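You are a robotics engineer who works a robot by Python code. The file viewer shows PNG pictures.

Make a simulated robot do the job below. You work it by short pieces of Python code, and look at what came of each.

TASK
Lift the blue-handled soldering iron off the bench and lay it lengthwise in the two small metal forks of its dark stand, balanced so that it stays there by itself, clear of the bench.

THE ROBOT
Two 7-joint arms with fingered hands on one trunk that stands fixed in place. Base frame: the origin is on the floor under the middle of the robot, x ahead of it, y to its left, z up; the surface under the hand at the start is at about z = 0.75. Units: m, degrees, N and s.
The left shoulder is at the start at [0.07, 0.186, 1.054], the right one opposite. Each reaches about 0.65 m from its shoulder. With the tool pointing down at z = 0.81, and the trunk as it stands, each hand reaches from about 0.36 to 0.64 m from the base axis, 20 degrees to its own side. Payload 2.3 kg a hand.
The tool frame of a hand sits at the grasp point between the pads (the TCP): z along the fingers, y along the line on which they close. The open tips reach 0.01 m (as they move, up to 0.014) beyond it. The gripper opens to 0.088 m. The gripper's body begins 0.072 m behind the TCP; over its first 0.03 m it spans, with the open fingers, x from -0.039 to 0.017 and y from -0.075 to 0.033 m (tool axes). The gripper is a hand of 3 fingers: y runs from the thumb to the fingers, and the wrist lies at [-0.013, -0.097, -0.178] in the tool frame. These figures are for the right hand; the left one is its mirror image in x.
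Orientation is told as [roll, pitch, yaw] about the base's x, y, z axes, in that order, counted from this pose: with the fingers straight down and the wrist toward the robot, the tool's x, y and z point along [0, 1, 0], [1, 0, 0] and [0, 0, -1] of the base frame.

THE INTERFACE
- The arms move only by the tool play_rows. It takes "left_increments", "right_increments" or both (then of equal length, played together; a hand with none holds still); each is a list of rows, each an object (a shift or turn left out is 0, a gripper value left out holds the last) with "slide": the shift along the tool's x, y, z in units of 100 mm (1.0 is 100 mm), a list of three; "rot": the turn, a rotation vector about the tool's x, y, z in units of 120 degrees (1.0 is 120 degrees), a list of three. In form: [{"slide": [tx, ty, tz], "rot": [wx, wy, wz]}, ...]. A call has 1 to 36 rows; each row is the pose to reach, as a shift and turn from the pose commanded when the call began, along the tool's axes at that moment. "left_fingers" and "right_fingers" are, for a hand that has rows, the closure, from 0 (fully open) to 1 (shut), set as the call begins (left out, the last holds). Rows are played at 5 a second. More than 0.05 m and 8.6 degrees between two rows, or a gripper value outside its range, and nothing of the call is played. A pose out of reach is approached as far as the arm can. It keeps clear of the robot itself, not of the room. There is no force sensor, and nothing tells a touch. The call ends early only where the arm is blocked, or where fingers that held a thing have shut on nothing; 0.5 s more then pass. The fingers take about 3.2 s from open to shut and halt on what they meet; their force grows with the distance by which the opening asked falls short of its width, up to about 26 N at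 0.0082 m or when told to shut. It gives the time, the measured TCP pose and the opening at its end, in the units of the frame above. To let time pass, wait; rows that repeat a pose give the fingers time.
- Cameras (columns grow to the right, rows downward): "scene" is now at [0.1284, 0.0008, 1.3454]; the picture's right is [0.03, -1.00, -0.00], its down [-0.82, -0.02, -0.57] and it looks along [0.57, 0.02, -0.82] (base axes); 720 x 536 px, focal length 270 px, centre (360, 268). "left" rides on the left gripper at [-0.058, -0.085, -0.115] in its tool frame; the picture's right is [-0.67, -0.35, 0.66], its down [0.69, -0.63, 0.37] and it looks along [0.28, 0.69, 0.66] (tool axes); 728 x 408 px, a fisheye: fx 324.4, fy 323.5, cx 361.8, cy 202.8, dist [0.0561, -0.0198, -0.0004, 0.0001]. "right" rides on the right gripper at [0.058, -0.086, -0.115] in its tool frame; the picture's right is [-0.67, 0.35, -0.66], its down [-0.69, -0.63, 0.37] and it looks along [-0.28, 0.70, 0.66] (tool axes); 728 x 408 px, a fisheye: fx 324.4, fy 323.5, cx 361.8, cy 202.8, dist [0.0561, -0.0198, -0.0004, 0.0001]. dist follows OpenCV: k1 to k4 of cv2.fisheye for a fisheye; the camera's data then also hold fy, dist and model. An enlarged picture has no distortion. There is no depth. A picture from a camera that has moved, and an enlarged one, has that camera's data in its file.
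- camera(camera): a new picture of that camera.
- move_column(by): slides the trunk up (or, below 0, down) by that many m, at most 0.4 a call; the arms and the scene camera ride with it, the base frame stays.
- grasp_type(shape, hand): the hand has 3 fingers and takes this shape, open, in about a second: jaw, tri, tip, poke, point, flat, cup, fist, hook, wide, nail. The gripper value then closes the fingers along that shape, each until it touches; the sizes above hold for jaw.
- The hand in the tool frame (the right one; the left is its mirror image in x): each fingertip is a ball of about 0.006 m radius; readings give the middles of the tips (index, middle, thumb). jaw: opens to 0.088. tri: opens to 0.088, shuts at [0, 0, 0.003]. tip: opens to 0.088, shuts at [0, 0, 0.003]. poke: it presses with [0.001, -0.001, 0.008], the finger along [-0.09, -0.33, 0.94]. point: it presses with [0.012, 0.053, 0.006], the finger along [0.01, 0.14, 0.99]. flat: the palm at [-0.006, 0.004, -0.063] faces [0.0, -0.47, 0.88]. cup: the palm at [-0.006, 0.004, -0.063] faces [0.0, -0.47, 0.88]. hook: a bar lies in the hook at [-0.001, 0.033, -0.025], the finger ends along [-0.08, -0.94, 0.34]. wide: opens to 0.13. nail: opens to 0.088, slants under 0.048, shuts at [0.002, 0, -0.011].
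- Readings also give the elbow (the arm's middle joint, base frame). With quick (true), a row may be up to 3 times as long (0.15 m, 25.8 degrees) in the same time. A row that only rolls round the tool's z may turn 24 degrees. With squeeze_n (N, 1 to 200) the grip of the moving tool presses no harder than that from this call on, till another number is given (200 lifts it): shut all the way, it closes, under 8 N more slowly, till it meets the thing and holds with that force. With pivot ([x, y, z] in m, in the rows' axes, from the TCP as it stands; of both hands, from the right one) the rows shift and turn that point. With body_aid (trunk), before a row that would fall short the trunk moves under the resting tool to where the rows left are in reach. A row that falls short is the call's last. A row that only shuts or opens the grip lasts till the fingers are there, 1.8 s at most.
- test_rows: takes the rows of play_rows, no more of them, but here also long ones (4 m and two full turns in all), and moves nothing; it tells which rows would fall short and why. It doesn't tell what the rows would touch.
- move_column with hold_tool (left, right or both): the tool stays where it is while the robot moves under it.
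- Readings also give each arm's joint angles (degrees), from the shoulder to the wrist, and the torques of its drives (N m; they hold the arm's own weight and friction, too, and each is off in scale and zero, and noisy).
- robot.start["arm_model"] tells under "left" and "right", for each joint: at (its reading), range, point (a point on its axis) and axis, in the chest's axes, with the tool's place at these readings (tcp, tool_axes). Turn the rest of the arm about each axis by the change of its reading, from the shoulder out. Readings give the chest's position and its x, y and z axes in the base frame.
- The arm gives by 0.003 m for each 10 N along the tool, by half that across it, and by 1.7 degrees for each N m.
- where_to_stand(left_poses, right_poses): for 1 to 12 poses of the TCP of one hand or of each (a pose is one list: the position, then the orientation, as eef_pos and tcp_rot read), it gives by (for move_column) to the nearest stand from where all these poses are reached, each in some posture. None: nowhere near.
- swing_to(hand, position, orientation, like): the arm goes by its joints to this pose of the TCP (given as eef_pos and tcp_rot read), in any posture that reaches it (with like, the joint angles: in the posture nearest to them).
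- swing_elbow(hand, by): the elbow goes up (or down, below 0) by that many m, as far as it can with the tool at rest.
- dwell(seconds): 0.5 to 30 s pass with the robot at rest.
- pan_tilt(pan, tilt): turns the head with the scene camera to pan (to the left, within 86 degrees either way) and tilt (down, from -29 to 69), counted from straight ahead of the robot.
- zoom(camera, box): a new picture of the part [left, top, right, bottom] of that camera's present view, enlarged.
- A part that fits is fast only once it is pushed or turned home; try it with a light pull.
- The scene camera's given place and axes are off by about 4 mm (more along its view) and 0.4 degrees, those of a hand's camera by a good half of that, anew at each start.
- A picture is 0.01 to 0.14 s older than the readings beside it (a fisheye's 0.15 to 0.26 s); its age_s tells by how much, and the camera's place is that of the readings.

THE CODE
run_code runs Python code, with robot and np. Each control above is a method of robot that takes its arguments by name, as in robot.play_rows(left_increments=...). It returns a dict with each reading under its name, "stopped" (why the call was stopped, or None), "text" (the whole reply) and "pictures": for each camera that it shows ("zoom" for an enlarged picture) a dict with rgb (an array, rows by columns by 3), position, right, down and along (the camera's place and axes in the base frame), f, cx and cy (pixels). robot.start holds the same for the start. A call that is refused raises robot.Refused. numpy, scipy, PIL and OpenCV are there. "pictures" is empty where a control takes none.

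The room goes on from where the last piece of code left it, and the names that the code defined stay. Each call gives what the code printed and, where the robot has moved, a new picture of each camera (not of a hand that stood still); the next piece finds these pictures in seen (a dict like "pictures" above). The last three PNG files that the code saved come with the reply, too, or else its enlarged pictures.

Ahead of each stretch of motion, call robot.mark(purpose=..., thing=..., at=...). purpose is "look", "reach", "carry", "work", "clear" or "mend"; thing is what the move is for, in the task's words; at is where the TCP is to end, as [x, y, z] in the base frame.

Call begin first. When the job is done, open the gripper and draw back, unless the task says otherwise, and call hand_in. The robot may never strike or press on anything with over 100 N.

Request:
begin()

```text
The code runs in /workdir/runs/start0.
time: 0.0
left_eef_pos: [0.469, 0.0034, 0.9555]
left_tcp_rot: [0.1, 0.0, 0.2]
left_width: 0.0876
left_shape: jaw
left_fingertips: [[-0.0054, 0.0489, 0.0021], [0.0094, 0.05, 0.0032], [0.0002, -0.0507, 0.0001]]
left_joint angles: [129.9, 5.1, 56.4, 86.7, 95.3, 56.9, -100.7]
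left_joint torques: [6.23, 0.83, 1.86, -2.03, -0.36, -0.15, 0.03]
left_elbow: [0.2526, 0.1897, 1.1931]
right_eef_pos: [0.3145, -0.3141, 1.0126]
right_tcp_rot: [0.1, 0.1, 0.0]
right_width: 0.0876
right_shape: jaw
right_fingertips: [[0.0046, 0.0487, 0.003], [-0.0081, 0.05, 0.0027], [-0.0002, -0.05, 0.0012]]
right_joint angles: [159.8, -18.7, -65.6, 125.8, -109.8, 63.1, 84.4]
right_joint torques: [3.01, -0.47, -1.12, -2.1, 0.32, 0.06, 0.01]
right_elbow: [0.157, -0.1324, 1.2601]
trunk travel left (down, up): [-0.612, 0.228]
chest position: [0.0051, -0.0019, 1.0529]
chest axes: [[1.0, 0.0004, -0.0043], [-0.0004, 1.0, 0.0011], [0.0043, -0.0011, 1.0]]
head pan, tilt: [1.7, 55.2]
at 0 s; pictures: scene, right, left
```

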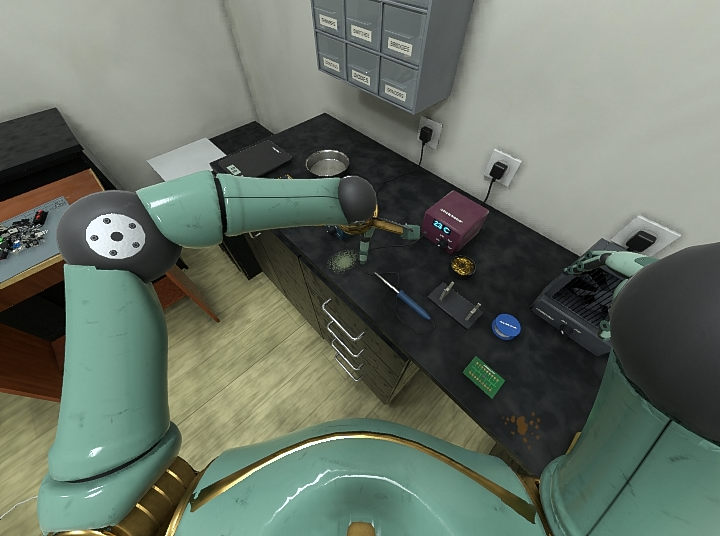

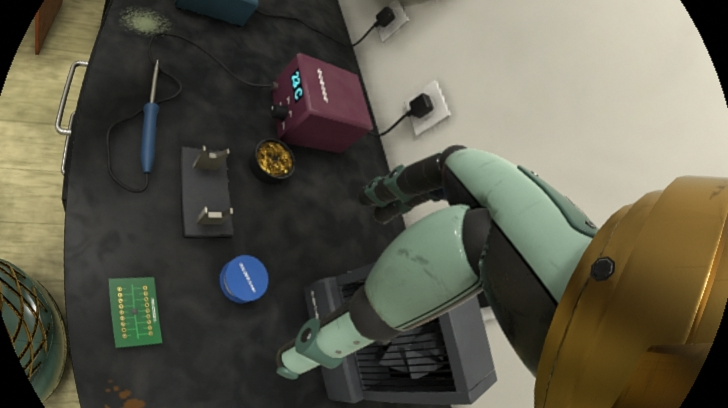

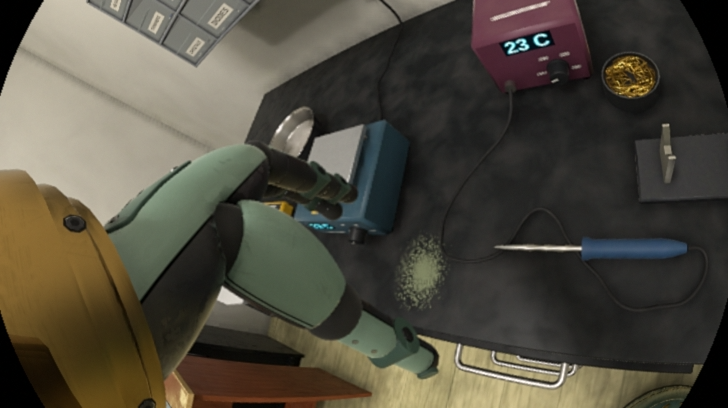

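```python
from PIL import Image
import pickle
print(robot.start.keys())
P=robot.start['pictures']
for k,v in P.items():
    print(k,{a:(b if a!='rgb' else b.shape) for a,b in v.items()})
z1=robot.zoom(camera='scene',box=[360,250,500,354])
z2=robot.zoom(camera='right',box=[90,40,280,250])
z3=robot.zoom(camera='left',box=[470,100,728,330])
for z in (z1,z2,z3):
    print({a:(b if a!='rgb' else b.shape) for a,b in z['pictures']['zoom'].items()})
print(robot.start['arm_model'])
```

```text
dict_keys(['stopped', 'text', 'time', 'left_eef_pos', 'left_tcp_rot', 'left_width', 'left_shape', 'left_fingertips', 'left_joint angles', 'left_joint torques', 'left_elbow', 'right_eef_pos', 'right_tcp_rot', 'right_width', 'right_shape', 'right_fingertips', 'right_joint angles', 'right_joint torques', 'right_elbow', 'trunk travel left (down, up)', 'chest position', 'chest axes', 'head pan, tilt', 'pictures', 'arm_model'])
scene {'position': array([1.2840e-01, 8.0000e-04, 1.3454e+00]), 'right': array([ 0.0307, -0.9995, -0.0012]), 'down': array([-0.8233, -0.0246, -0.5671]), 'along': array([ 0.5668,  0.0184, -0.8237]), 'f': 270.1, 'cx': 360.0, 'cy': 268.0, 'age_s': 0.043, 'rgb': (536, 720, 3)}
right {'position': array([ 0.229 , -0.2561,  1.1267]), 'right': array([ 0.3497, -0.67  ,  0.6548]), 'down': array([-0.6283, -0.6862, -0.3666]), 'along': array([ 0.695 , -0.2831, -0.6609]), 'f': 324.4, 'cx': 361.8, 'cy': 202.8, 'fy': 323.5, 'dist': array([ 0.0561, -0.0198, -0.0004,  0.0001]), 'model': 'fisheye', 'age_s': 0.165, 'rgb': (408, 728, 3)}
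left {'position': array([ 0.3845, -0.0556,  1.0698]), 'right': array([-0.3494, -0.6696, -0.6554]), 'down': array([-0.631 ,  0.6852, -0.3637]), 'along': array([ 0.6926,  0.2864, -0.6619]), 'f': 324.4, 'cx': 361.8, 'cy': 202.8, 'fy': 323.5, 'dist': array([ 0.0561, -0.0198, -0.0004,  0.0001]), 'model': 'fisheye', 'age_s': 0.234, 'rgb': (408, 728, 3)}
{'position': array([1.2840e-01, 8.0000e-04, 1.3454e+00]), 'right': array([ 0.0307, -0.9995, -0.0012]), 'down': array([-0.8233, -0.0246, -0.5671]), 'along': array([ 0.5668,  0.0184, -0.8237]), 'f': 1389.3, 'cx': 0.0, 'cy': 93.1, 'age_s': 0.043, 'rgb': (536, 720, 3)}
{'position': array([ 0.229 , -0.2561,  1.1267]), 'right': array([ 0.3497, -0.67  ,  0.6548]), 'down': array([-0.6283, -0.6862, -0.3666]), 'along': array([ 0.695 , -0.2831, -0.6609]), 'f': 784.1, 'cx': 930.4, 'cy': 570.2, 'age_s': 0.165, 'rgb': (728, 728, 3)}
{'position': array([ 0.3845, -0.0556,  1.0698]), 'right': array([-0.3494, -0.6696, -0.6554]), 'down': array([-0.631 ,  0.6852, -0.3637]), 'along': array([ 0.6926,  0.2864, -0.6619]), 'f': 169.7, 'cx': 363.9, 'cy': 363.9, 'age_s': 0.234, 'rgb': (728, 728, 3)}
{'left': {'at': [129.85, 5.06, 56.38, 86.66, 95.32, 56.93, -100.73], 'range': [[-66.0, 170.0], [-23.0, 147.0], [-147.0, 147.0], [2.0, 144.0], [-164.0, 164.0], [-115.0, 115.0], [-172.0, 172.0]], 'point': [[0.0655, 0.1334, -0.0001], [0.0655, 0.1871, -0.0002], [0.1178, 0.1932, 0.0438], [0.2493, 0.1883, 0.1379], [0.2971, 0.1359, 0.1304], [0.3627, 0.0176, 0.082], [0.3962, 0.0176, 0.0383]], 'axis': [[0.0, -1.0, 0.0011], [-0.6441, 0.0008, 0.7649], [-0.7619, -0.0889, -0.6415], [0.499, 0.5508, -0.669], [-0.4566, 0.8233, 0.3373], [0.7797, 0.1877, 0.5974], [-0.6083, 0.0002, 0.7937]], 'slides': [False, False, False, False, False, False, False], 'tcp': [0.461, 0.0049, -0.0951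], 'tool_axes': [[-0.0011, 1.0, -0.001], [1.0, 0.0011, 0.0081], [0.0081, -0.001, -1.0]]}, 'right': {'at': [159.76, -18.69, -65.6, 125.81, -109.79, 63.07, 84.37], 'range': [[-66.0, 170.0], [-23.0, 147.0], [-147.0, 147.0], [2.0, 144.0], [-164.0, 164.0], [-115.0, 115.0], [-172.0, 172.0]], 'point': [[0.0655, -0.1311, 0.0001], [0.0655, -0.1848, 0.0002], [0.0877, -0.1627, 0.0613], [0.1508, -0.1311, 0.2069], [0.1774, -0.1967, 0.1975], [0.207, -0.3242, 0.1383], [0.2404, -0.3242, 0.0946]], 'axis': [[0.0, -1.0, 0.0011], [0.9397, -0.0004, -0.3419], [0.3239, 0.3214, 0.8898], [0.8105, 0.3908, -0.4362], [0.2062, -0.8875, -0.412], [0.7903, -0.0972, 0.605], [0.6079, -0.0005, -0.794]], 'slides': [False, False, False, False, False, False, False], 'tcp': [0.3052, -0.3116, -0.0388], 'tool_axes': [[-0.0004, 1.0, -0.0009], [1.0, 0.0005, 0.0076], [0.0076, -0.0009, -1.0]]}}
at 0 s; pictures: 002_zoom.png, 003_zoom.png, 004_zoom.png
```

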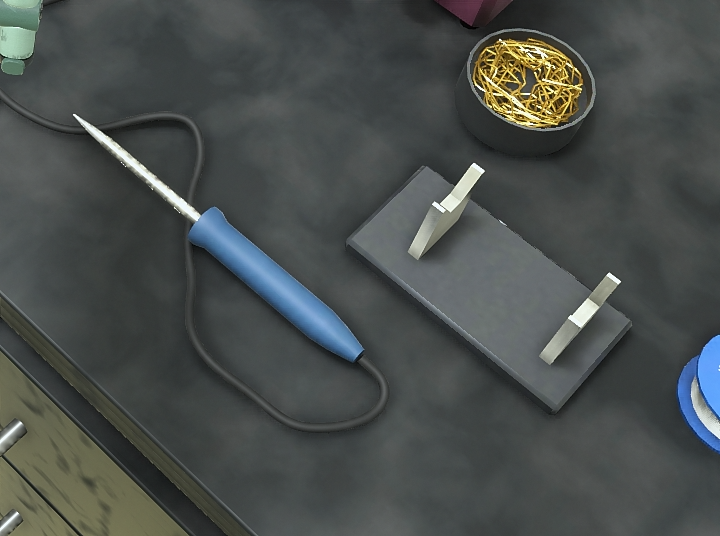

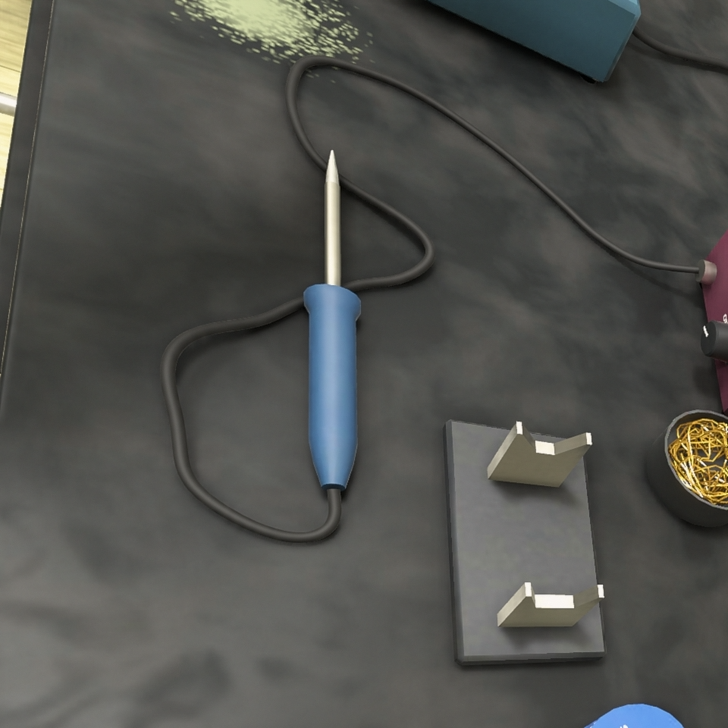

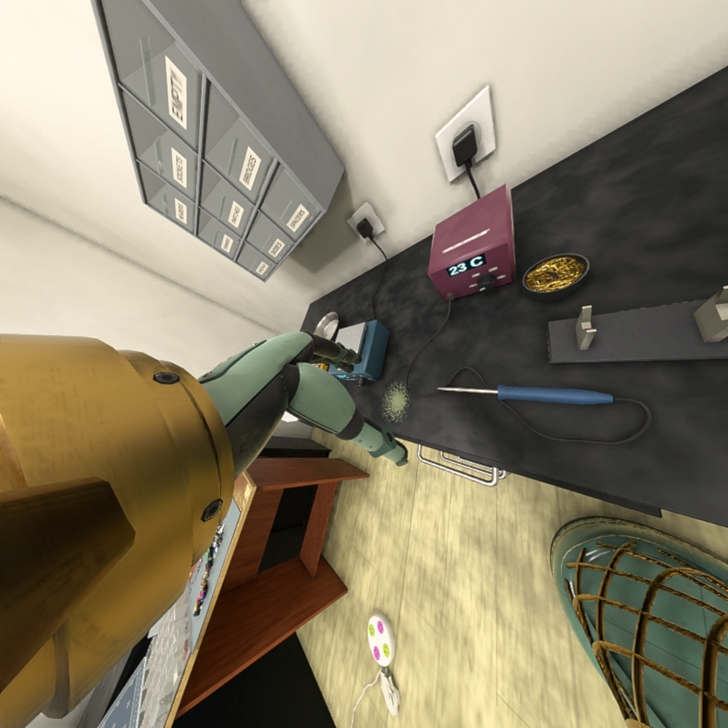

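```python
Z={}
Z['s0']=z1['pictures']['zoom'];Z['r0']=z2['pictures']['zoom']
def zm(name,cam,box):
    z=robot.zoom(camera=cam,box=box)['pictures']['zoom'];Z[name]=z
    print(name,z['f'],z['cx'],z['cy'],z['rgb'].shape, z['along'])
    return z
zm('s_stand','scene',[410,270,498,336])
zm('r_stand','right',[170,135,250,245])
zm('l_stand','left',[620,110,720,210])
```

```text
s_stand 2193.8 -403.4 -16.2 (536, 720, 3) [ 0.5668  0.0184 -0.8237]
r_stand 1905.8 1339.2 450.3 (728, 728, 3) [ 0.695  -0.2831 -0.6609]
l_stand 795.6 -780.0 545.3 (728, 728, 3) [ 0.6926  0.2864 -0.6619]
at 0 s; pictures: 005_zoom.png, 006_zoom.png, 007_zoom.png
```

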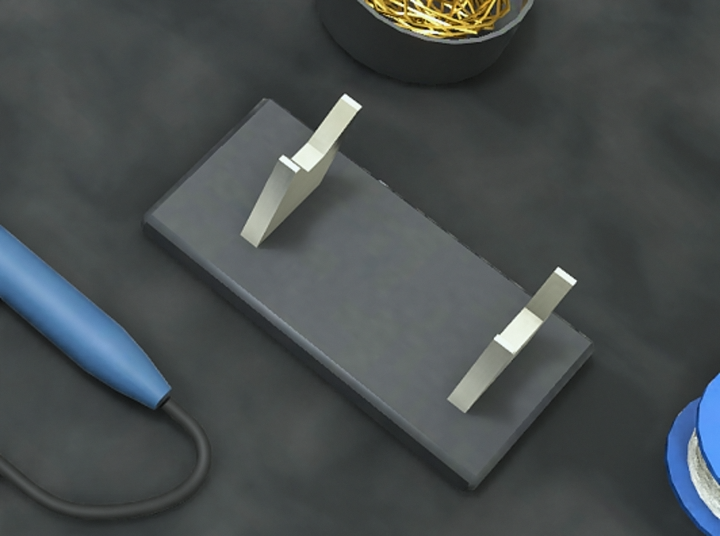

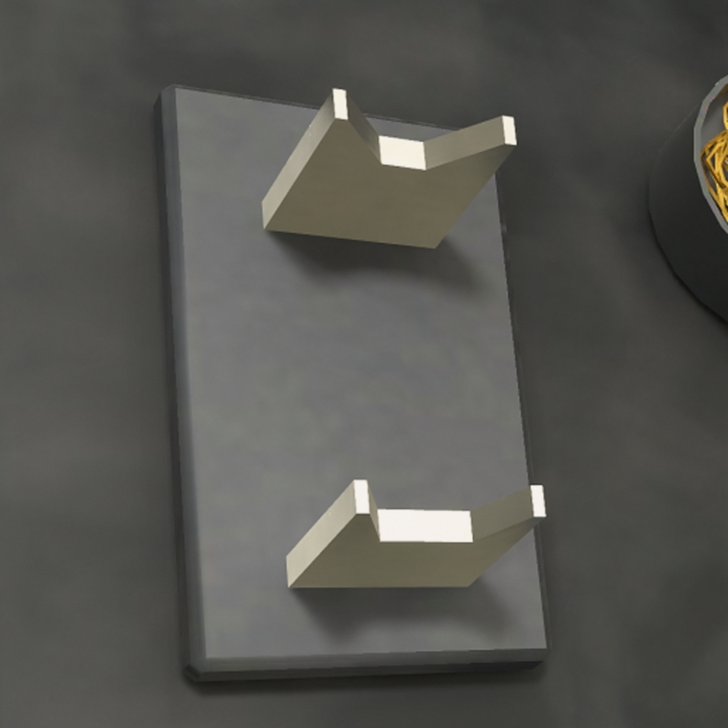

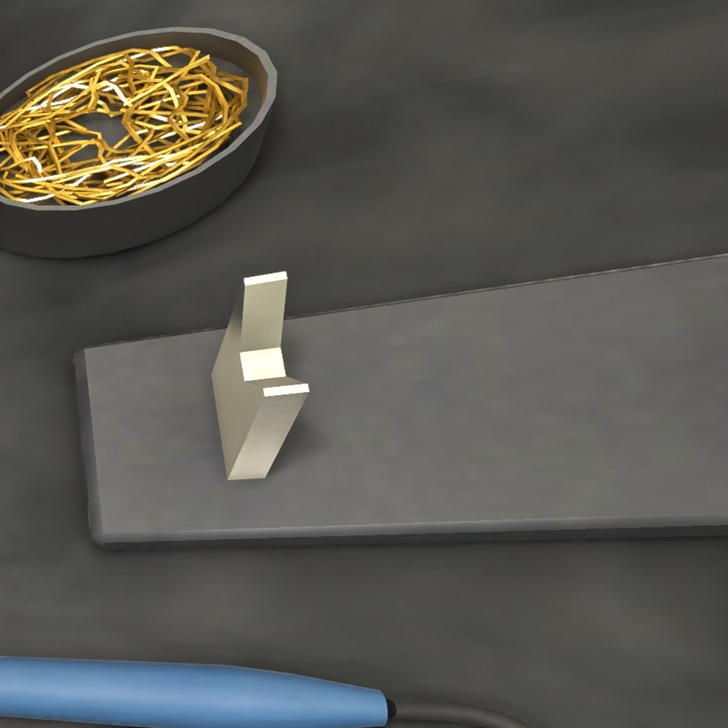

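```python
zm('s_iron','scene',[360,265,448,331])
zm('r_iron','right',[100,50,200,190])
zm('l_iron','left',[560,200,700,300])
```

```text
s_iron 2193.8 2.7 24.4 (536, 720, 3) [ 0.5668  0.0184 -0.8237]
r_iron 1210.6 1354.7 779.3 (728, 728, 3) [ 0.695  -0.2831 -0.6609]
l_iron 746.8 -511.2 190.2 (728, 728, 3) [ 0.6926  0.2864 -0.6619]
at 0 s; pictures: 008_zoom.png, 009_zoom.png, 010_zoom.png
```

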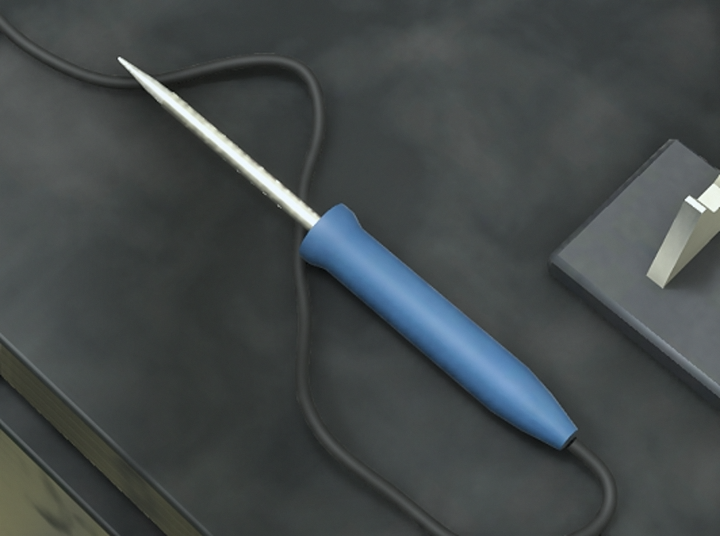

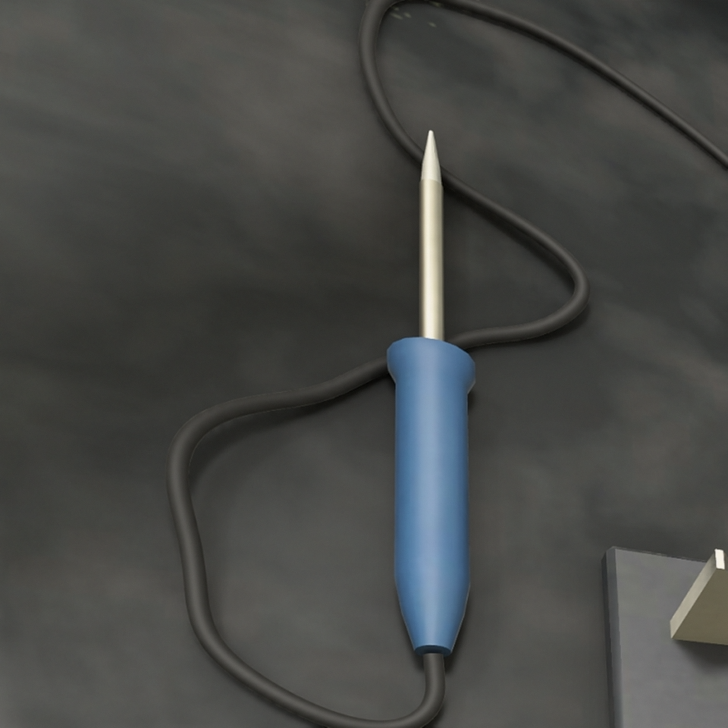

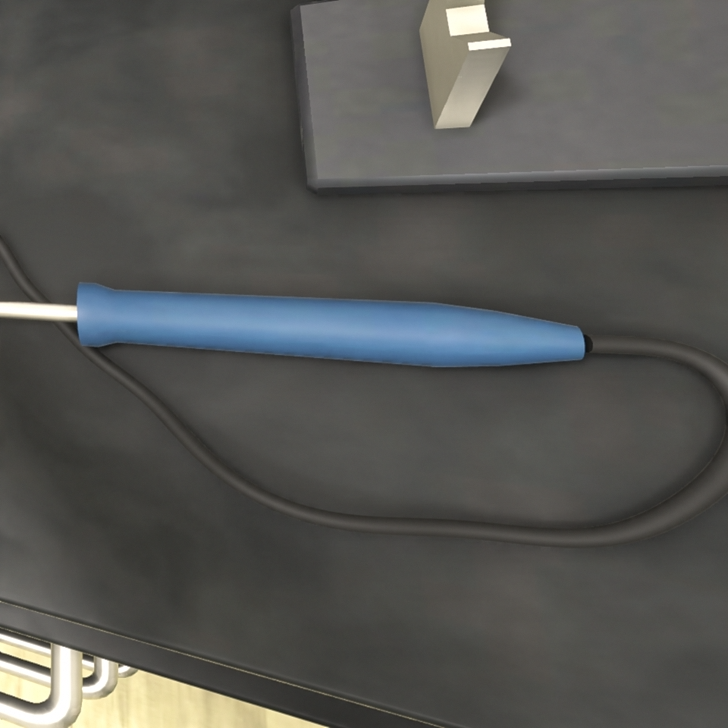

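```python
np.set_printoptions(precision=4,suppress=True)
def ray(c,u,v):
    d=c['along']+c['right']*(u-c['cx'])/c['f']+c['down']*(v-c['cy'])/c.get('fy',c['f'])
    return np.array(c['position']),d/np.linalg.norm(d)
def tri(*obs):
    A=np.zeros((3,3));b=np.zeros(3);rs=[]
    for n,u,v in obs:
        o,d=ray(Z[n],u,v);M=np.eye(3)-np.outer(d,d);A+=M;b+=M@o;rs.append((o,M))
    p=np.linalg.solve(A,b)
    return p,[round(1000*np.linalg.norm(M@(p-o)),1) for o,M in rs]
def onz(n,u,v,z):
    o,d=ray(Z[n],u,v);return o+d*(z-o[2])/d[2]
def proj(n,p):
    c=Z[n] if isinstance(n,str) else n
    d=np.array(p)-c['position'];w=d@c['along']
    return np.array([c['cx']+c['f']*(d@c['right'])/w,c['cy']+c.get('fy',c['f'])*(d@c['down'])/w])
F={}
F['A_near']=tri(('s_stand',289,163),('r_stand',340,104),('l_stand',286,389))
F['A_far']=tri(('s_stand',352,102),('r_stand',509,130),('l_stand',265,277))
F['A_bot']=tri(('s_stand',308,157),('r_stand',402,153),('l_stand',263,364))
F['B_near']=tri(('s_stand',505,344),('r_stand',361,497))
F['B_far']=tri(('s_stand',566,276),('r_stand',538,501))
F['B_bot']=tri(('s_stand',520,330),('r_stand',425,526))
F['A_foot']=tri(('s_stand',257,247),('r_stand',264,229),('l_stand',265,477))
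F['B_foot']=tri(('s_stand',465,413),('r_stand',288,587))
F['tip']=tri(('s_iron',119,58),('r_iron',431,130))
F['collar']=tri(('s_iron',318,225),('r_iron',432,350),('l_iron',79,313))
F['end']=tri(('s_iron',569,440),('r_iron',433,649),('l_iron',584,344))
F['c1']=tri(('s_stand',147,219),('r_stand',174,89),('l_stand',103,531))
for k,v in F.items():print(k,v)
```

```text
A_near (array([ 0.4472, -0.1889,  0.8013]), [np.float64(2.6), np.float64(0.9), np.float64(2.7)])
A_far (array([ 0.4685, -0.2102,  0.8015]), [np.float64(2.7), np.float64(1.0), np.float64(3.0)])
A_bot (array([ 0.4578, -0.1996,  0.7871]), [np.float64(2.6), np.float64(0.8), np.float64(2.7)])
B_near (array([ 0.3973, -0.2413,  0.7892]), [np.float64(0.5), np.float64(0.5)])
B_far (array([ 0.4194, -0.2632,  0.7883]), [np.float64(0.3), np.float64(0.3)])
B_bot (array([ 0.4079, -0.2522,  0.7759]), [np.float64(0.8), np.float64(0.8)])
A_foot (array([ 0.4444, -0.1904,  0.7554]), [np.float64(2.3), np.float64(0.7), np.float64(2.5)])
B_foot (array([ 0.3942, -0.2427,  0.7493]), [np.float64(0.6), np.float64(0.6)])
tip (array([ 0.5258, -0.0243,  0.7516]), [np.float64(0.8), np.float64(0.8)])
collar (array([ 0.4634, -0.0867,  0.7554]), [np.float64(1.7), np.float64(0.4), np.float64(1.9)])
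end (array([ 0.3937, -0.1561,  0.7555]), [np.float64(2.2), np.float64(0.3), np.float64(2.0)])
c1 (array([ 0.4555, -0.1596,  0.7529]), [np.float64(3.1), np.float64(0.4), np.float64(3.5)])
at 0 s; pictures: none, as the robot has not moved
```

```python
poses=[[0.44,-0.11,0.80,0,0,-45],[0.44,-0.11,0.758,0,0,-45],[0.43,-0.228,0.83,0,0,-44],[0.43,-0.228,0.788,0,0,-44]]
print(robot.where_to_stand(left_poses=poses)['text'])
print(robot.where_to_stand(right_poses=poses)['text'])
zm('s_st','scene',[410,185,498,260])
zm('r_st','right',[260,45,380,160])
zm('l_st','left',[470,0,600,100])
```

```text
by: None
by: 0.0
s_st 1930.5 -311.8 593.2 (536, 720, 3) [ 0.5668  0.0184 -0.8237]
r_st 1786.7 620.1 964.9 (728, 728, 3) [ 0.695  -0.2831 -0.6609]
l_st 1080.5 -383.5 1020.9 (728, 728, 3) [ 0.6926  0.2864 -0.6619]
at 0 s; pictures: scene, 013_zoom.png, 014_zoom.png, 015_zoom.png
```

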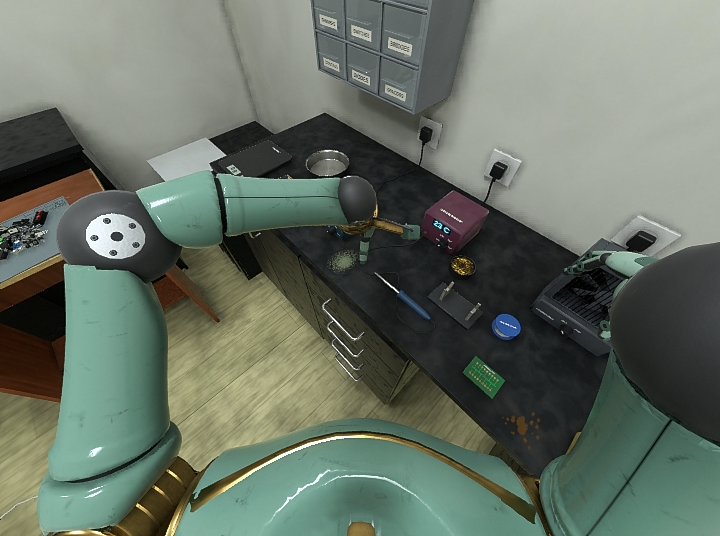

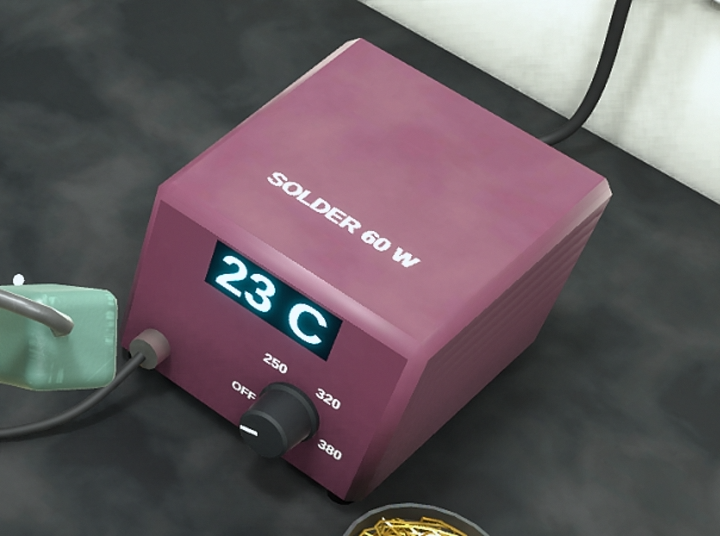

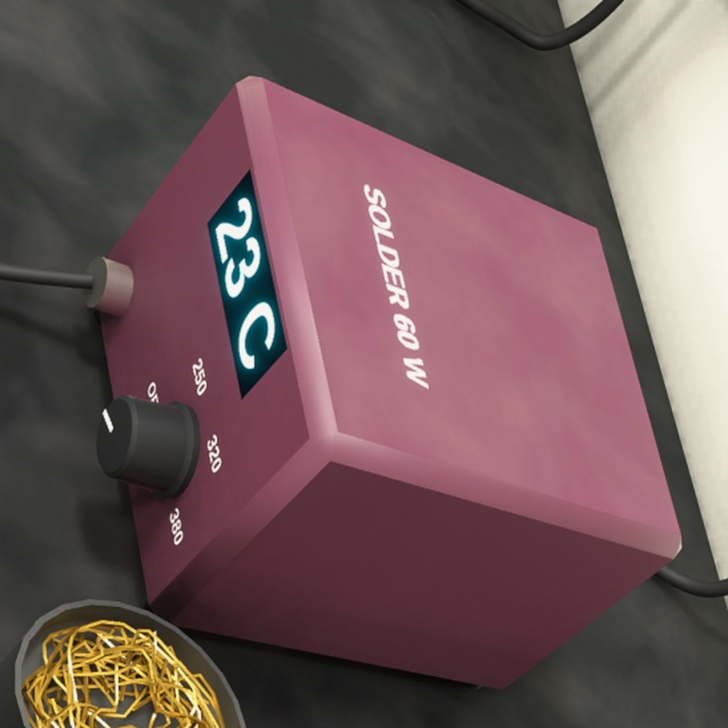

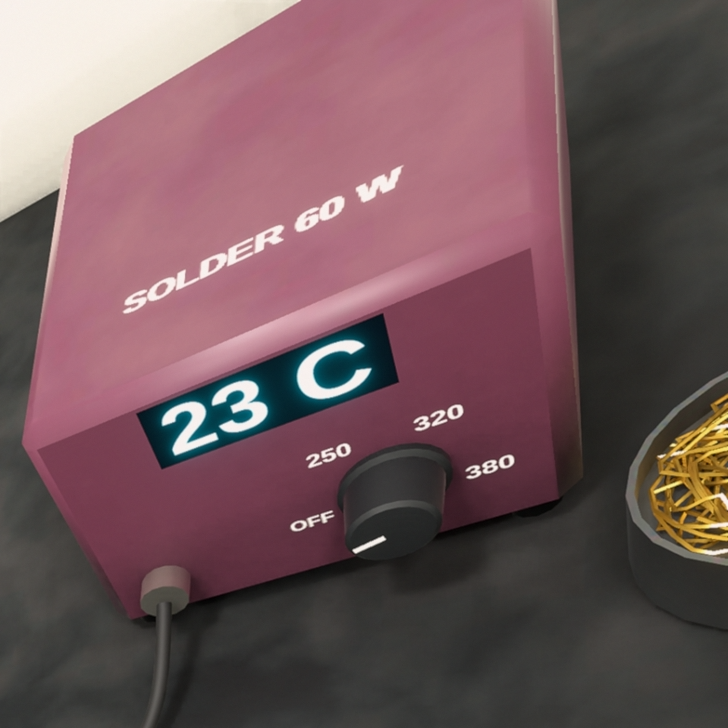

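```python
from scipy.spatial.transform import Rotation as Ro, Slerp
from scipy.optimize import least_squares
R0=np.array([[0,1,0],[1,0,0],[0,0,-1.]]).T
def rpy2R(r): return Ro.from_euler('xyz',r,degrees=True).as_matrix()@R0
def R2rpy(R): return Ro.from_matrix(R@R0.T).as_euler('xyz',degrees=True)
def mk(yaw,lean=0,tilt=0):
    # lean: fingers swing toward tool y (outward); tilt: about tool y
    R=rpy2R([0,0,yaw])
    return R@Ro.from_rotvec([0,np.radians(tilt),0]).as_matrix()@Ro.from_rotvec([-np.radians(lean),0,0]).as_matrix()
def rows(p0,Rc,poses):
    return [{'slide':list(Rc.T@(np.array(p)-p0)/0.1),'rot':list(Ro.from_matrix(Rc.T@R).as_rotvec(degrees=True)/120)} for p,R in poses]
S=robot.start
pL=np.array(S['left_eef_pos']);RL=rpy2R(S['left_tcp_rot'])
print(mk(-45,15))
for lean in (0,5,10,15,20):
    ps=[([0.44,-0.11,0.82],mk(-45,0)),([0.44,-0.11,0.758],mk(-45,0)),([0.44,-0.11,0.83],mk(-45,0)),([0.43,-0.228,0.83],mk(-44,lean)),([0.43,-0.228,0.788],mk(-44,lean))]
    print(lean,robot.test_rows(left_increments=rows(pL,RL,ps))['text'])
```

```text
[[ 0.7071  0.683   0.183 ]
 [ 0.7071 -0.683  -0.183 ]
 [ 0.      0.2588 -0.9659]]
0 left hand would fall short: row 4, 5 (row 4: joint 2 at its end (1 is at the shoulder); short by 0.038 m and 0.0 degrees; no clear posture reaches the last pose from here; it does with the tool turned by [-21.0, -22.0, 0.0] degrees about the base axes; with body_aid the robot looks for a place from which the rows are in reach)
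left fingertips at the last pose, as now bent (base frame): [[0.46, -0.265, 0.786], [0.471, -0.256, 0.785], [0.393, -0.193, 0.787]]
5 left hand would fall short: row 4, 5 (row 4: joint 2 at its end (1 is at the shoulder); short by 0.025 m and 1.0 degrees; no clear posture reaches the last pose from here; it does with the tool turned by [-21.0, -22.0, 0.0] degrees about the base axes; with body_aid the robot looks for a place from which the rows are in reach)
left fingertips at the last pose, as now bent (base frame): [[0.46, -0.265, 0.791], [0.471, -0.256, 0.79], [0.393, -0.193, 0.783]]
10 left hand would fall short: row 4, 5 (row 4: joint 2 at its end (1 is at the shoulder); short by 0.01 m and 1.0 degrees; no clear posture reaches the last pose from here; it does with the tool turned by [-10.0, -11.0, 0.0] degrees about the base axes; with body_aid the robot looks for a place from which the rows are in reach)
left fingertips at the last pose, as now bent (base frame): [[0.46, -0.265, 0.795], [0.47, -0.256, 0.794], [0.393, -0.194, 0.779]]
15 left hand would fall short: row 5 (row 5: joint 2 at its end (1 is at the shoulder); short by 0.015 m and 0.0 degrees; the last pose is in reach with the trunk moved by -0.1 m; with body_aid the robot looks for a place from which the rows are in reach)
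left fingertips at the last pose, as now bent (base frame): [[0.459, -0.265, 0.799], [0.47, -0.255, 0.798], [0.394, -0.194, 0.774]]
20 every row is in reach
left fingertips at the last pose, as now bent (base frame): [[0.458, -0.264, 0.803], [0.469, -0.255, 0.803], [0.395, -0.195, 0.77]]
at 0 s; pictures: scene
```

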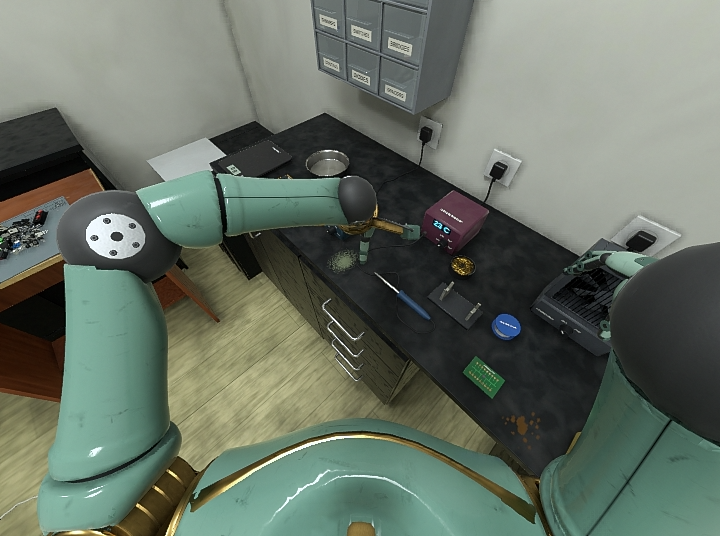

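```python
pR=np.array(S['right_eef_pos']);RR=rpy2R(S['right_tcp_rot'])
ps=[([0.40,-0.19,0.89],mk(-30,0)),([0.44,-0.11,0.81],mk(-45,0)),([0.44,-0.11,0.758],mk(-45,0)),([0.44,-0.11,0.82],mk(-45,0)),([0.43,-0.228,0.83],mk(-44,0)),([0.43,-0.228,0.788],mk(-44,0))]
t=robot.test_rows(right_increments=rows(pR,RR,ps));print(t['text']);print(t.keys())
for lean in (20,23,26):
    ps=[([0.44,-0.11,0.82],mk(-45,0)),([0.44,-0.11,0.753],mk(-45,0)),([0.44,-0.11,0.83],mk(-45,0)),([0.43,-0.235,0.83],mk(-44,lean)),([0.435,-0.235,0.783],mk(-44,lean))]
    print(lean,robot.test_rows(left_increments=rows(pL,RL,ps))['text'])
```

```text
right hand would fall short: row 1, 2 (row 1: the arm would meet the robot's body; short by 0.086 m and 14.0 degrees; another posture of the arm reaches the last pose; with body_aid the robot looks for a place from which the rows are in reach)
right fingertips at the last pose, as now bent (base frame): [[0.467, -0.257, 0.786], [0.458, -0.268, 0.785], [0.393, -0.192, 0.787]]
dict_keys(['stopped', 'text', 'right hand would fall short', 'right fingertips at the last pose, as now bent (base frame)', 'pictures'])
20 left hand would fall short: row 5 (row 5: joint 2 at its end (1 is at the shoulder); short by 0.017 m and 0.0 degrees; the last pose is in reach with the trunk moved by -0.1 m; with body_aid the robot looks for a place from which the rows are in reach)
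left fingertips at the last pose, as now bent (base frame): [[0.463, -0.271, 0.798], [0.474, -0.262, 0.798], [0.4, -0.202, 0.765]]
23 left hand would fall short: row 5 (row 5: the arm would meet the robot's body; short by 0.004 m and 0.0 degrees; the last pose is in reach with the trunk moved by -0.05 m; with body_aid the robot looks for a place from which the rows are in reach)
left fingertips at the last pose, as now bent (base frame): [[0.463, -0.27, 0.801], [0.474, -0.261, 0.8], [0.401, -0.203, 0.763]]
26 every row is in reach
left fingertips at the last pose, as now bent (base frame): [[0.462, -0.27, 0.803], [0.473, -0.26, 0.803], [0.402, -0.204, 0.76]]
at 0 s; pictures: scene
```

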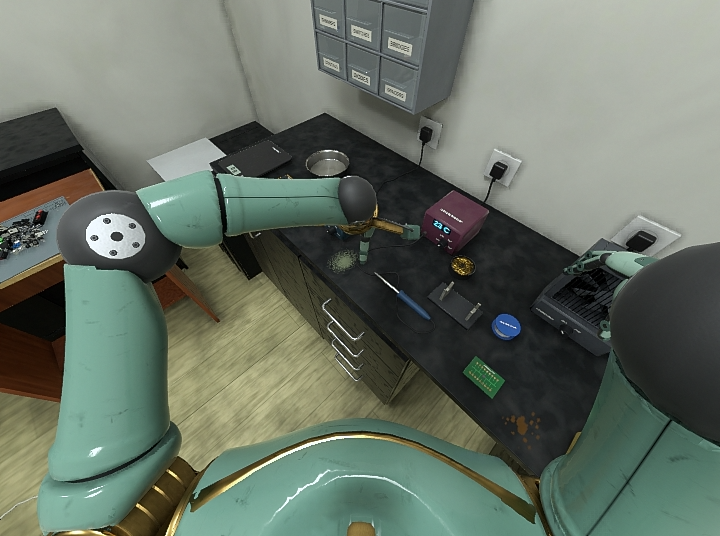

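```python
zm('s_sock','scene',[405,105,535,200])
zm('r_sock','right',[365,0,465,140])
zm('l_B','left',[690,120,728,200])
```

```text
s_sock 1496.1 -249.2 907.7 (536, 720, 3) [ 0.5668  0.0184 -0.8237]
r_sock 1356.7 105.1 994.0 (728, 728, 3) [ 0.695  -0.2831 -0.6609]
l_B 1443.3 -2139.0 697.9 (728, 728, 3) [ 0.6926  0.2864 -0.6619]
at 0 s; pictures: 028_zoom.png, 029_zoom.png, 030_zoom.png
```

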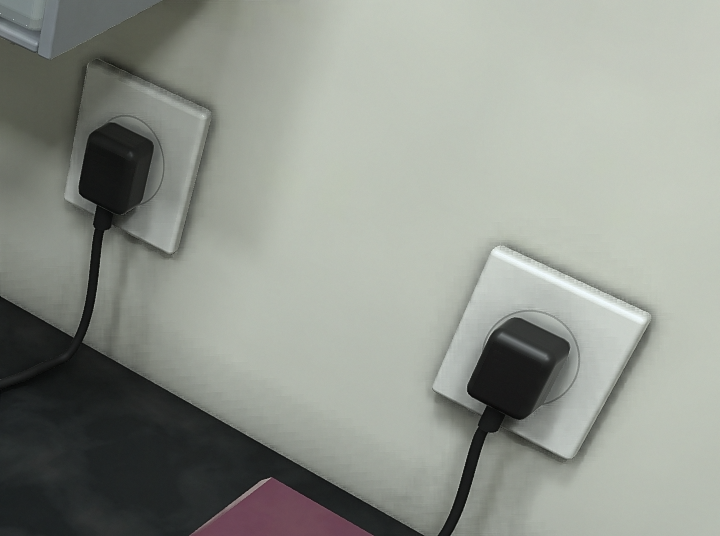

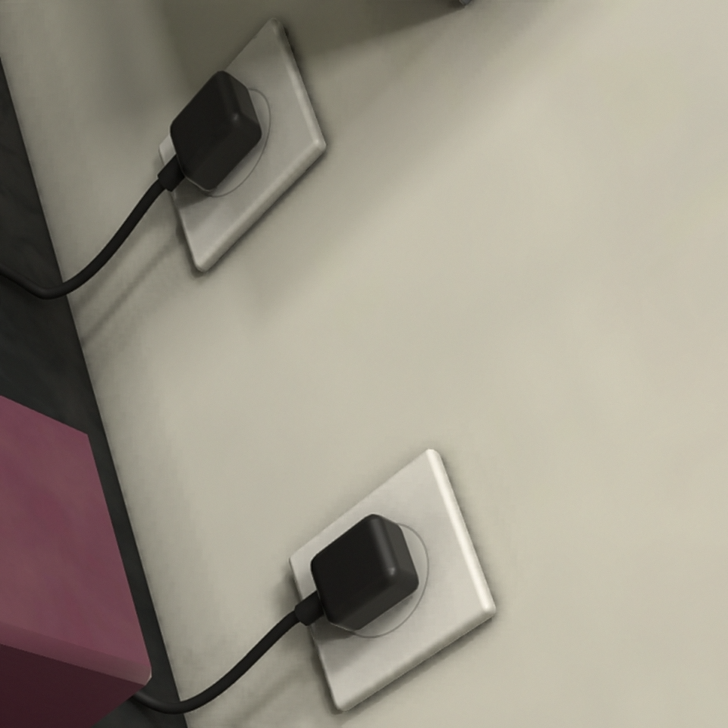

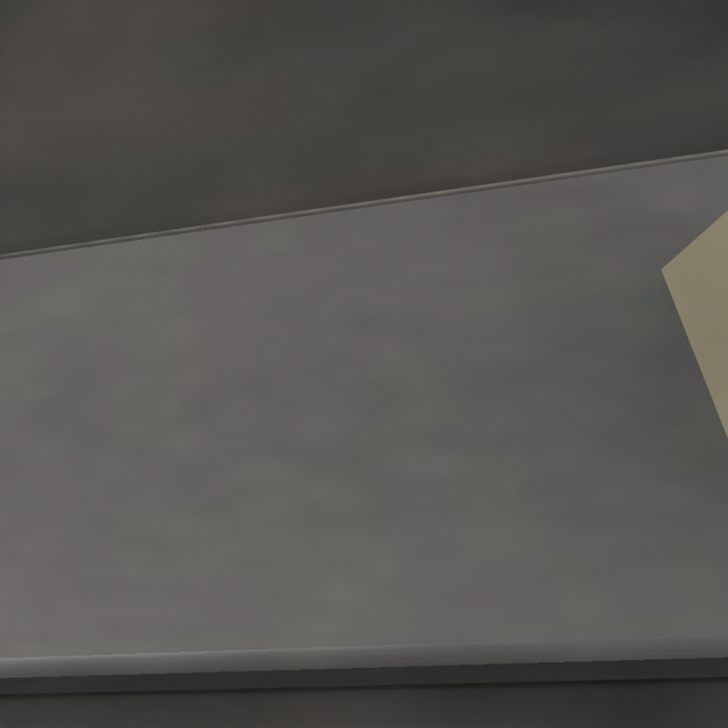

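```python
zm('s_pcb','scene',[445,345,525,405])
zm('r_pcb','right',[95,268,175,355])
zm('l_tip','left',[485,200,595,290])
```

```text
s_pcb 2413.2 -756.7 -687.9 (536, 720, 3) [ 0.5668  0.0184 -0.8237]
r_pcb 1490.8 1689.7 -287.5 (728, 728, 3) [ 0.695  -0.2831 -0.6609]
l_tip 1534.3 -607.5 121.6 (728, 728, 3) [ 0.6926  0.2864 -0.6619]
at 0 s; pictures: 031_zoom.png, 032_zoom.png, 033_zoom.png
```

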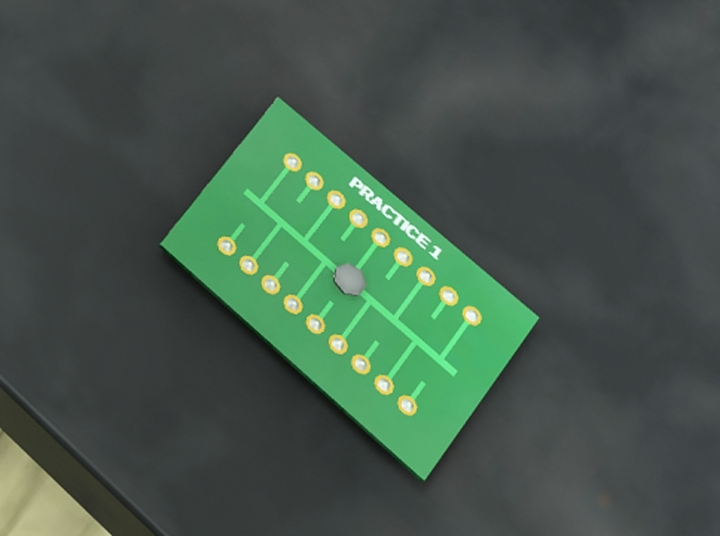

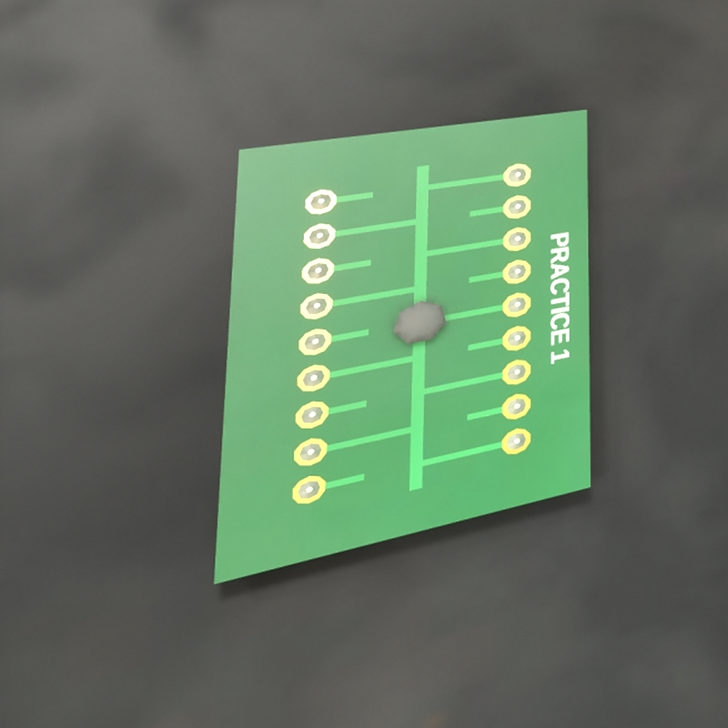

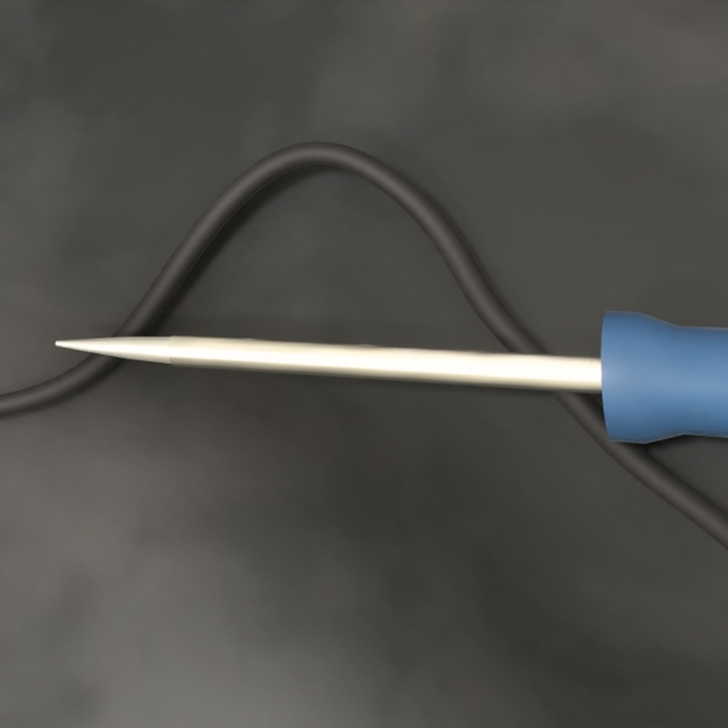

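```python
OBS={
'A_near':[('s_stand',289,163),('r_stand',340,104),('l_stand',286,389)],
'A_far':[('s_stand',352,102),('r_stand',509,130),('l_stand',265,277)],
'A_bot':[('s_stand',308,157),('r_stand',402,153),('l_stand',263,364)],
'B_near':[('s_stand',505,344),('r_stand',361,497)],
'B_far':[('s_stand',566,276),('r_stand',538,501)],
'A_foot':[('s_stand',257,247),('r_stand',264,229),('l_stand',265,477)],
'B_foot':[('s_stand',465,413),('r_stand',288,587)],
'tip':[('s_iron',119,58),('r_iron',431,131),('l_tip',56,343)],
'd1':[('s_st',218,239),('r_st',250,170),('l_st',137,414)],
'd2':[('s_st',342,320),('r_st',287,347),('l_st',383,314)],
'd3':[('s_st',327,361),('r_st',243,399),('l_st',399,381)],
'd4':[('s_st',205,281),('r_st',207,224),('l_st',162,469)],
't380':[('s_st',330,450),('r_st',176,526),('l_st',490,467)],
'p1':[('s_pcb',278,97),('r_pcb',586,110)],
'p2':[('s_pcb',539,318),('r_pcb',590,487)],
'p3':[('s_pcb',425,479),('r_pcb',214,584)],
'p4':[('s_pcb',161,244),('r_pcb',239,150)],
}
LEVEL=[('A_near','A_far'),('B_near','B_far'),('A_foot','B_foot'),('d1','d2'),('d3','d4'),('p1','p2'),('p2','p3'),('p3','p4')]
CI={'s':0,'r':1,'l':2}
def corr(c,e):
    M=np.array([c['right'],c['down'],c['along']]).T
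    U,_,Vt=np.linalg.svd(M);M=U@Vt
    M2=M@Ro.from_rotvec(e[3:]).as_matrix()
    return dict(position=c['position']+M@e[:3],right=M2[:,0],down=M2[:,1],along=M2[:,2],f=c['f'],cx=c['cx'],cy=c['cy'])
def BA():
    global E,PT,COV
    names=list(OBS);x0=np.concatenate([np.zeros(18)]+[tri(*OBS[n])[0] for n in names])
    sig=np.array([.003,.003,.005]+[np.radians(.3)]*3+([.0018,.0018,.003]+[np.radians(.18)]*3)*2)
    used={o[0] for n in names for o in OBS[n]}
    def res(x):
        e=x[:18].reshape(3,6);pt=dict(zip(names,x[18:].reshape(-1,3)))
        C={k:corr(Z[k],e[CI[k[0]]]) for k in used}
        r=list(x[:18]/sig)
        for n in names:
            for k,u,v in OBS[n]: r+=list((proj(C[k],pt[n])-[u,v])/1.0)
        for a,b in LEVEL:r.append((pt[a][2]-pt[b][2])/0.0002)
        return np.array(r)
    s=least_squares(res,x0,x_scale=0.001)
    E=s.x[:18].reshape(3,6);PT=dict(zip(names,s.x[18:].reshape(-1,3)))
    COV=np.linalg.inv(s.jac.T@s.jac);sd=np.sqrt(np.diag(COV))[18:].reshape(-1,3)
    print('cost',s.cost,'max',np.abs(s.fun[18:]).max());print(E[:,:3]*1000,np.degrees(E[:,3:]))
    for n,q in zip(names,sd):print(n,PT[n],q*1000)
BA()
def CZ(k): return corr(Z[k],E[CI[k[0]]])
def tric(*obs):
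    A=np.zeros((3,3));b=np.zeros(3);rs=[]
    for n,u,v in obs:
        o,d=ray(CZ(n),u,v);M=np.eye(3)-np.outer(d,d);A+=M;b+=M@o;rs.append((o,M))
    p=np.linalg.solve(A,b)
    return p,np.array([1000*np.linalg.norm(M@(p-o)) for o,M in rs])
def onzc(n,u,v,z):
    o,d=ray(CZ(n),u,v);return o+d*(z-o[2])/d[2]
print('collar',tric(('s_iron',319,227),('l_iron',79,313),('l_tip',603,375)))
print('end',tric(('s_iron',569,440),('r_iron',433,649),('l_iron',584,344)))
```

```text
cost 6.285655510088145 max 0.7395573158986508
[[ 1.112  -0.4581 -4.4341]
 [ 0.8027 -1.3859 -0.4289]
 [ 1.4519  1.1314  1.4227]] [[ 0.1818  0.0805  0.1532]
 [ 0.1793  0.0006 -0.0072]
 [ 0.0409  0.0706  0.0781]]
A_near [ 0.4459 -0.1884  0.8057] [2.4727 1.4491 3.6748]
A_far [ 0.4671 -0.2095  0.8057] [2.633  1.5303 3.6779]
A_bot [ 0.4564 -0.1989  0.7917] [2.5644 1.4996 3.8166]
B_near [ 0.3937 -0.2405  0.8   ] [2.1517 1.6451 3.7244]
B_far [ 0.415  -0.2617  0.8   ] [2.2942 1.7717 3.7257]
A_foot [ 0.4431 -0.1897  0.7605] [2.4951 1.4945 4.1132]
B_foot [ 0.3909 -0.2418  0.7605] [2.1629 1.6938 4.1152]
tip [ 0.5233 -0.0261  0.7589] [3.1735 1.8756 4.309 ]
d1 [ 0.6438 -0.1805  0.8386] [4.126  1.5458 3.4815]
d2 [ 0.6046 -0.2196  0.8387] [3.7643 1.6458 3.4769]
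d3 [ 0.6048 -0.22    0.817 ] [3.7964 1.6652 3.6859]
d4 [ 0.6438 -0.1805  0.817 ] [4.1584 1.5617 3.6901]
t380 [ 0.5941 -0.2297  0.7789] [3.7557 1.7308 4.059 ]
p1 [ 0.3106 -0.2461  0.758 ] [1.8182 1.703  4.0895]
p2 [ 0.2613 -0.2954  0.758 ] [1.7569 2.0136 4.0865]
p3 [ 0.2262 -0.2603  0.7581] [1.7682 1.7882 4.0822]
p4 [ 0.2753 -0.211   0.7581] [1.7365 1.5403 4.0817]
collar (array([ 0.4616, -0.0876,  0.7598]), array([0.1959, 0.2642, 0.0683]))
end (array([ 0.3932, -0.1558,  0.7602]), array([0.2678, 0.4502, 0.2097]))
at 0 s; pictures: none, as the robot has not moved
```

```python
cur={'p':pL.copy(),'R':RL.copy()}
def ease(t): return t*t*(3-2*t)
def line(p1,R1,n,p0=None,Rs=None):
    p0=cur['p'] if p0 is None else p0; Rs=cur['R'] if Rs is None else Rs
    sl=Slerp([0,1],Ro.from_matrix([Rs,R1]))
    return [(p0+(np.array(p1)-p0)*ease(i/n),sl(ease(i/n)).as_matrix()) for i in range(1,n+1)]
def play(ps,**kw):
    global last
    r=robot.play_rows(left_increments=rows(cur['p'],cur['R'],ps),**kw);last=r
    cur['p']=np.array(ps[-1][0],float);cur['R']=ps[-1][1]
    print(r['text']);print('aim',cur['p'],R2rpy(cur['R']),'stopped',r['stopped'])
    return r
def test(ps): 
    t=robot.test_rows(left_increments=rows(cur['p'],cur['R'],ps))['text'];print(t);return t.startswith('every')
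pre=[0.439,-0.110,0.805]
ps=line(pre,mk(-45),11)
if test(ps):
    robot.mark(purpose='reach',thing='blue-handled soldering iron',at=pre)
    play(ps,left_fingers=0.5)
```

```text
every row is in reach
left fingertips at the last pose, as now bent (base frame): [[0.469, -0.148, 0.803], [0.479, -0.139, 0.802], [0.402, -0.074, 0.804]]
time: 3.3
left_eef_pos: [0.4375, -0.1084, 0.8048]
left_tcp_rot: [0.2, -0.1, -45.0]
left_width: 0.0426
left_shape: jaw
left_fingertips: [[-0.0052, 0.028, 0.0028], [0.0094, 0.0281, 0.0039], [-0.0002, -0.0278, 0.0017]]
left_joint angles: [102.7, -8.0, 52.7, 74.6, 81.2, 27.6, -127.5]
left_joint torques: [6.6, 0.62, 2.16, -1.31, -0.16, -0.28, 0.01]
left_elbow: [0.2911, 0.1355, 1.0877]
right_eef_pos: [0.3146, -0.3142, 1.0122]
right_tcp_rot: [0.1, 0.1, 0.1]
right_width: 0.0879
right_shape: jaw
right_fingertips: [[0.0046, 0.0487, 0.003], [-0.0081, 0.05, 0.0027], [-0.0002, -0.05, 0.0012]]
right_joint angles: [159.7, -18.8, -65.5, 125.9, -109.8, 63.1, 84.5]
right_joint torques: [3.09, -0.46, -1.09, -1.99, 0.32, 0.08, 0.0]
right_elbow: [0.157, -0.1324, 1.2601]
left joints allow a turn about the tool's z of: [0.0, -60.0]
trunk travel left (down, up): [-0.612, 0.228]
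chest position: [0.0046, -0.0012, 1.0545]
chest axes: [[1.0, 0.0, -0.0044], [0.0, 1.0, 0.0017], [0.0044, -0.0017, 1.0]]
head pan, tilt: [1.7, 55.2]
aim [ 0.439 -0.11   0.805] [  0.   0. -45.] stopped None
at 3 s; pictures: scene, left
```

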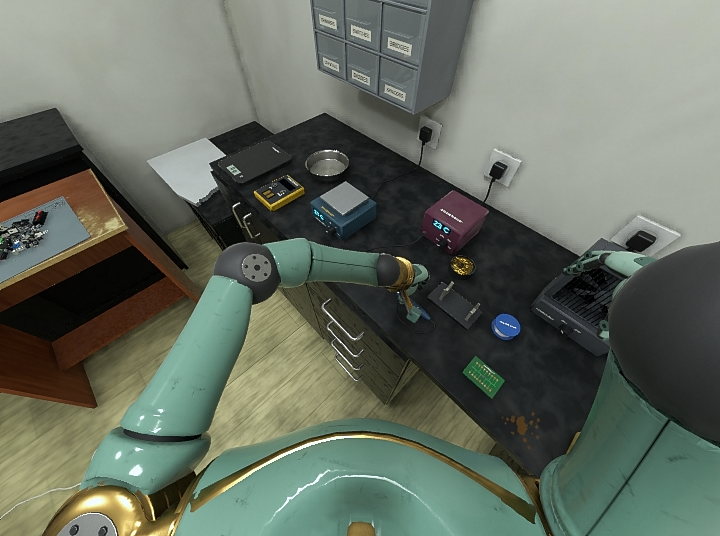

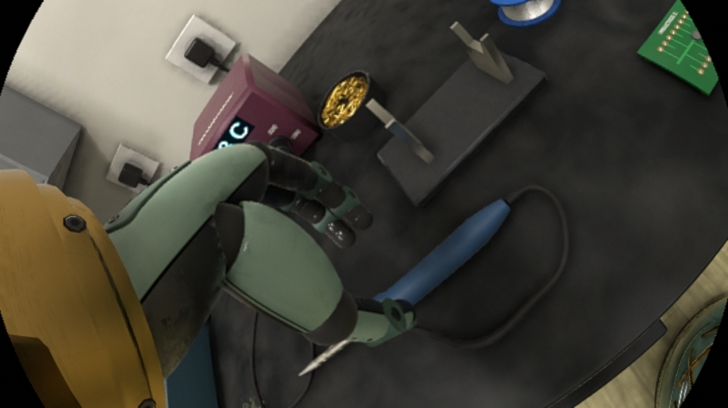

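```python
zm('l2_stand','left',[360,10,530,180])
zm('l2_iron','left',[285,180,525,400])
zm('r2_hand','right',[90,20,240,200])
print(Z['l2_stand']['position'],Z['r2_hand']['position'])
```

```text
l2_stand 1101.7 16.9 805.7 (728, 728, 3) [ 0.6942 -0.2889 -0.6592]
l2_iron 820.1 221.5 88.4 (728, 728, 3) [ 0.6942 -0.2889 -0.6592]
r2_hand 871.9 1068.7 728.3 (728, 728, 3) [ 0.6943 -0.2823 -0.662 ]
[ 0.3366 -0.0896  0.9209] [ 0.2293 -0.2563  1.1265]
at 3 s; pictures: 037_zoom.png, 038_zoom.png, 039_zoom.png
```

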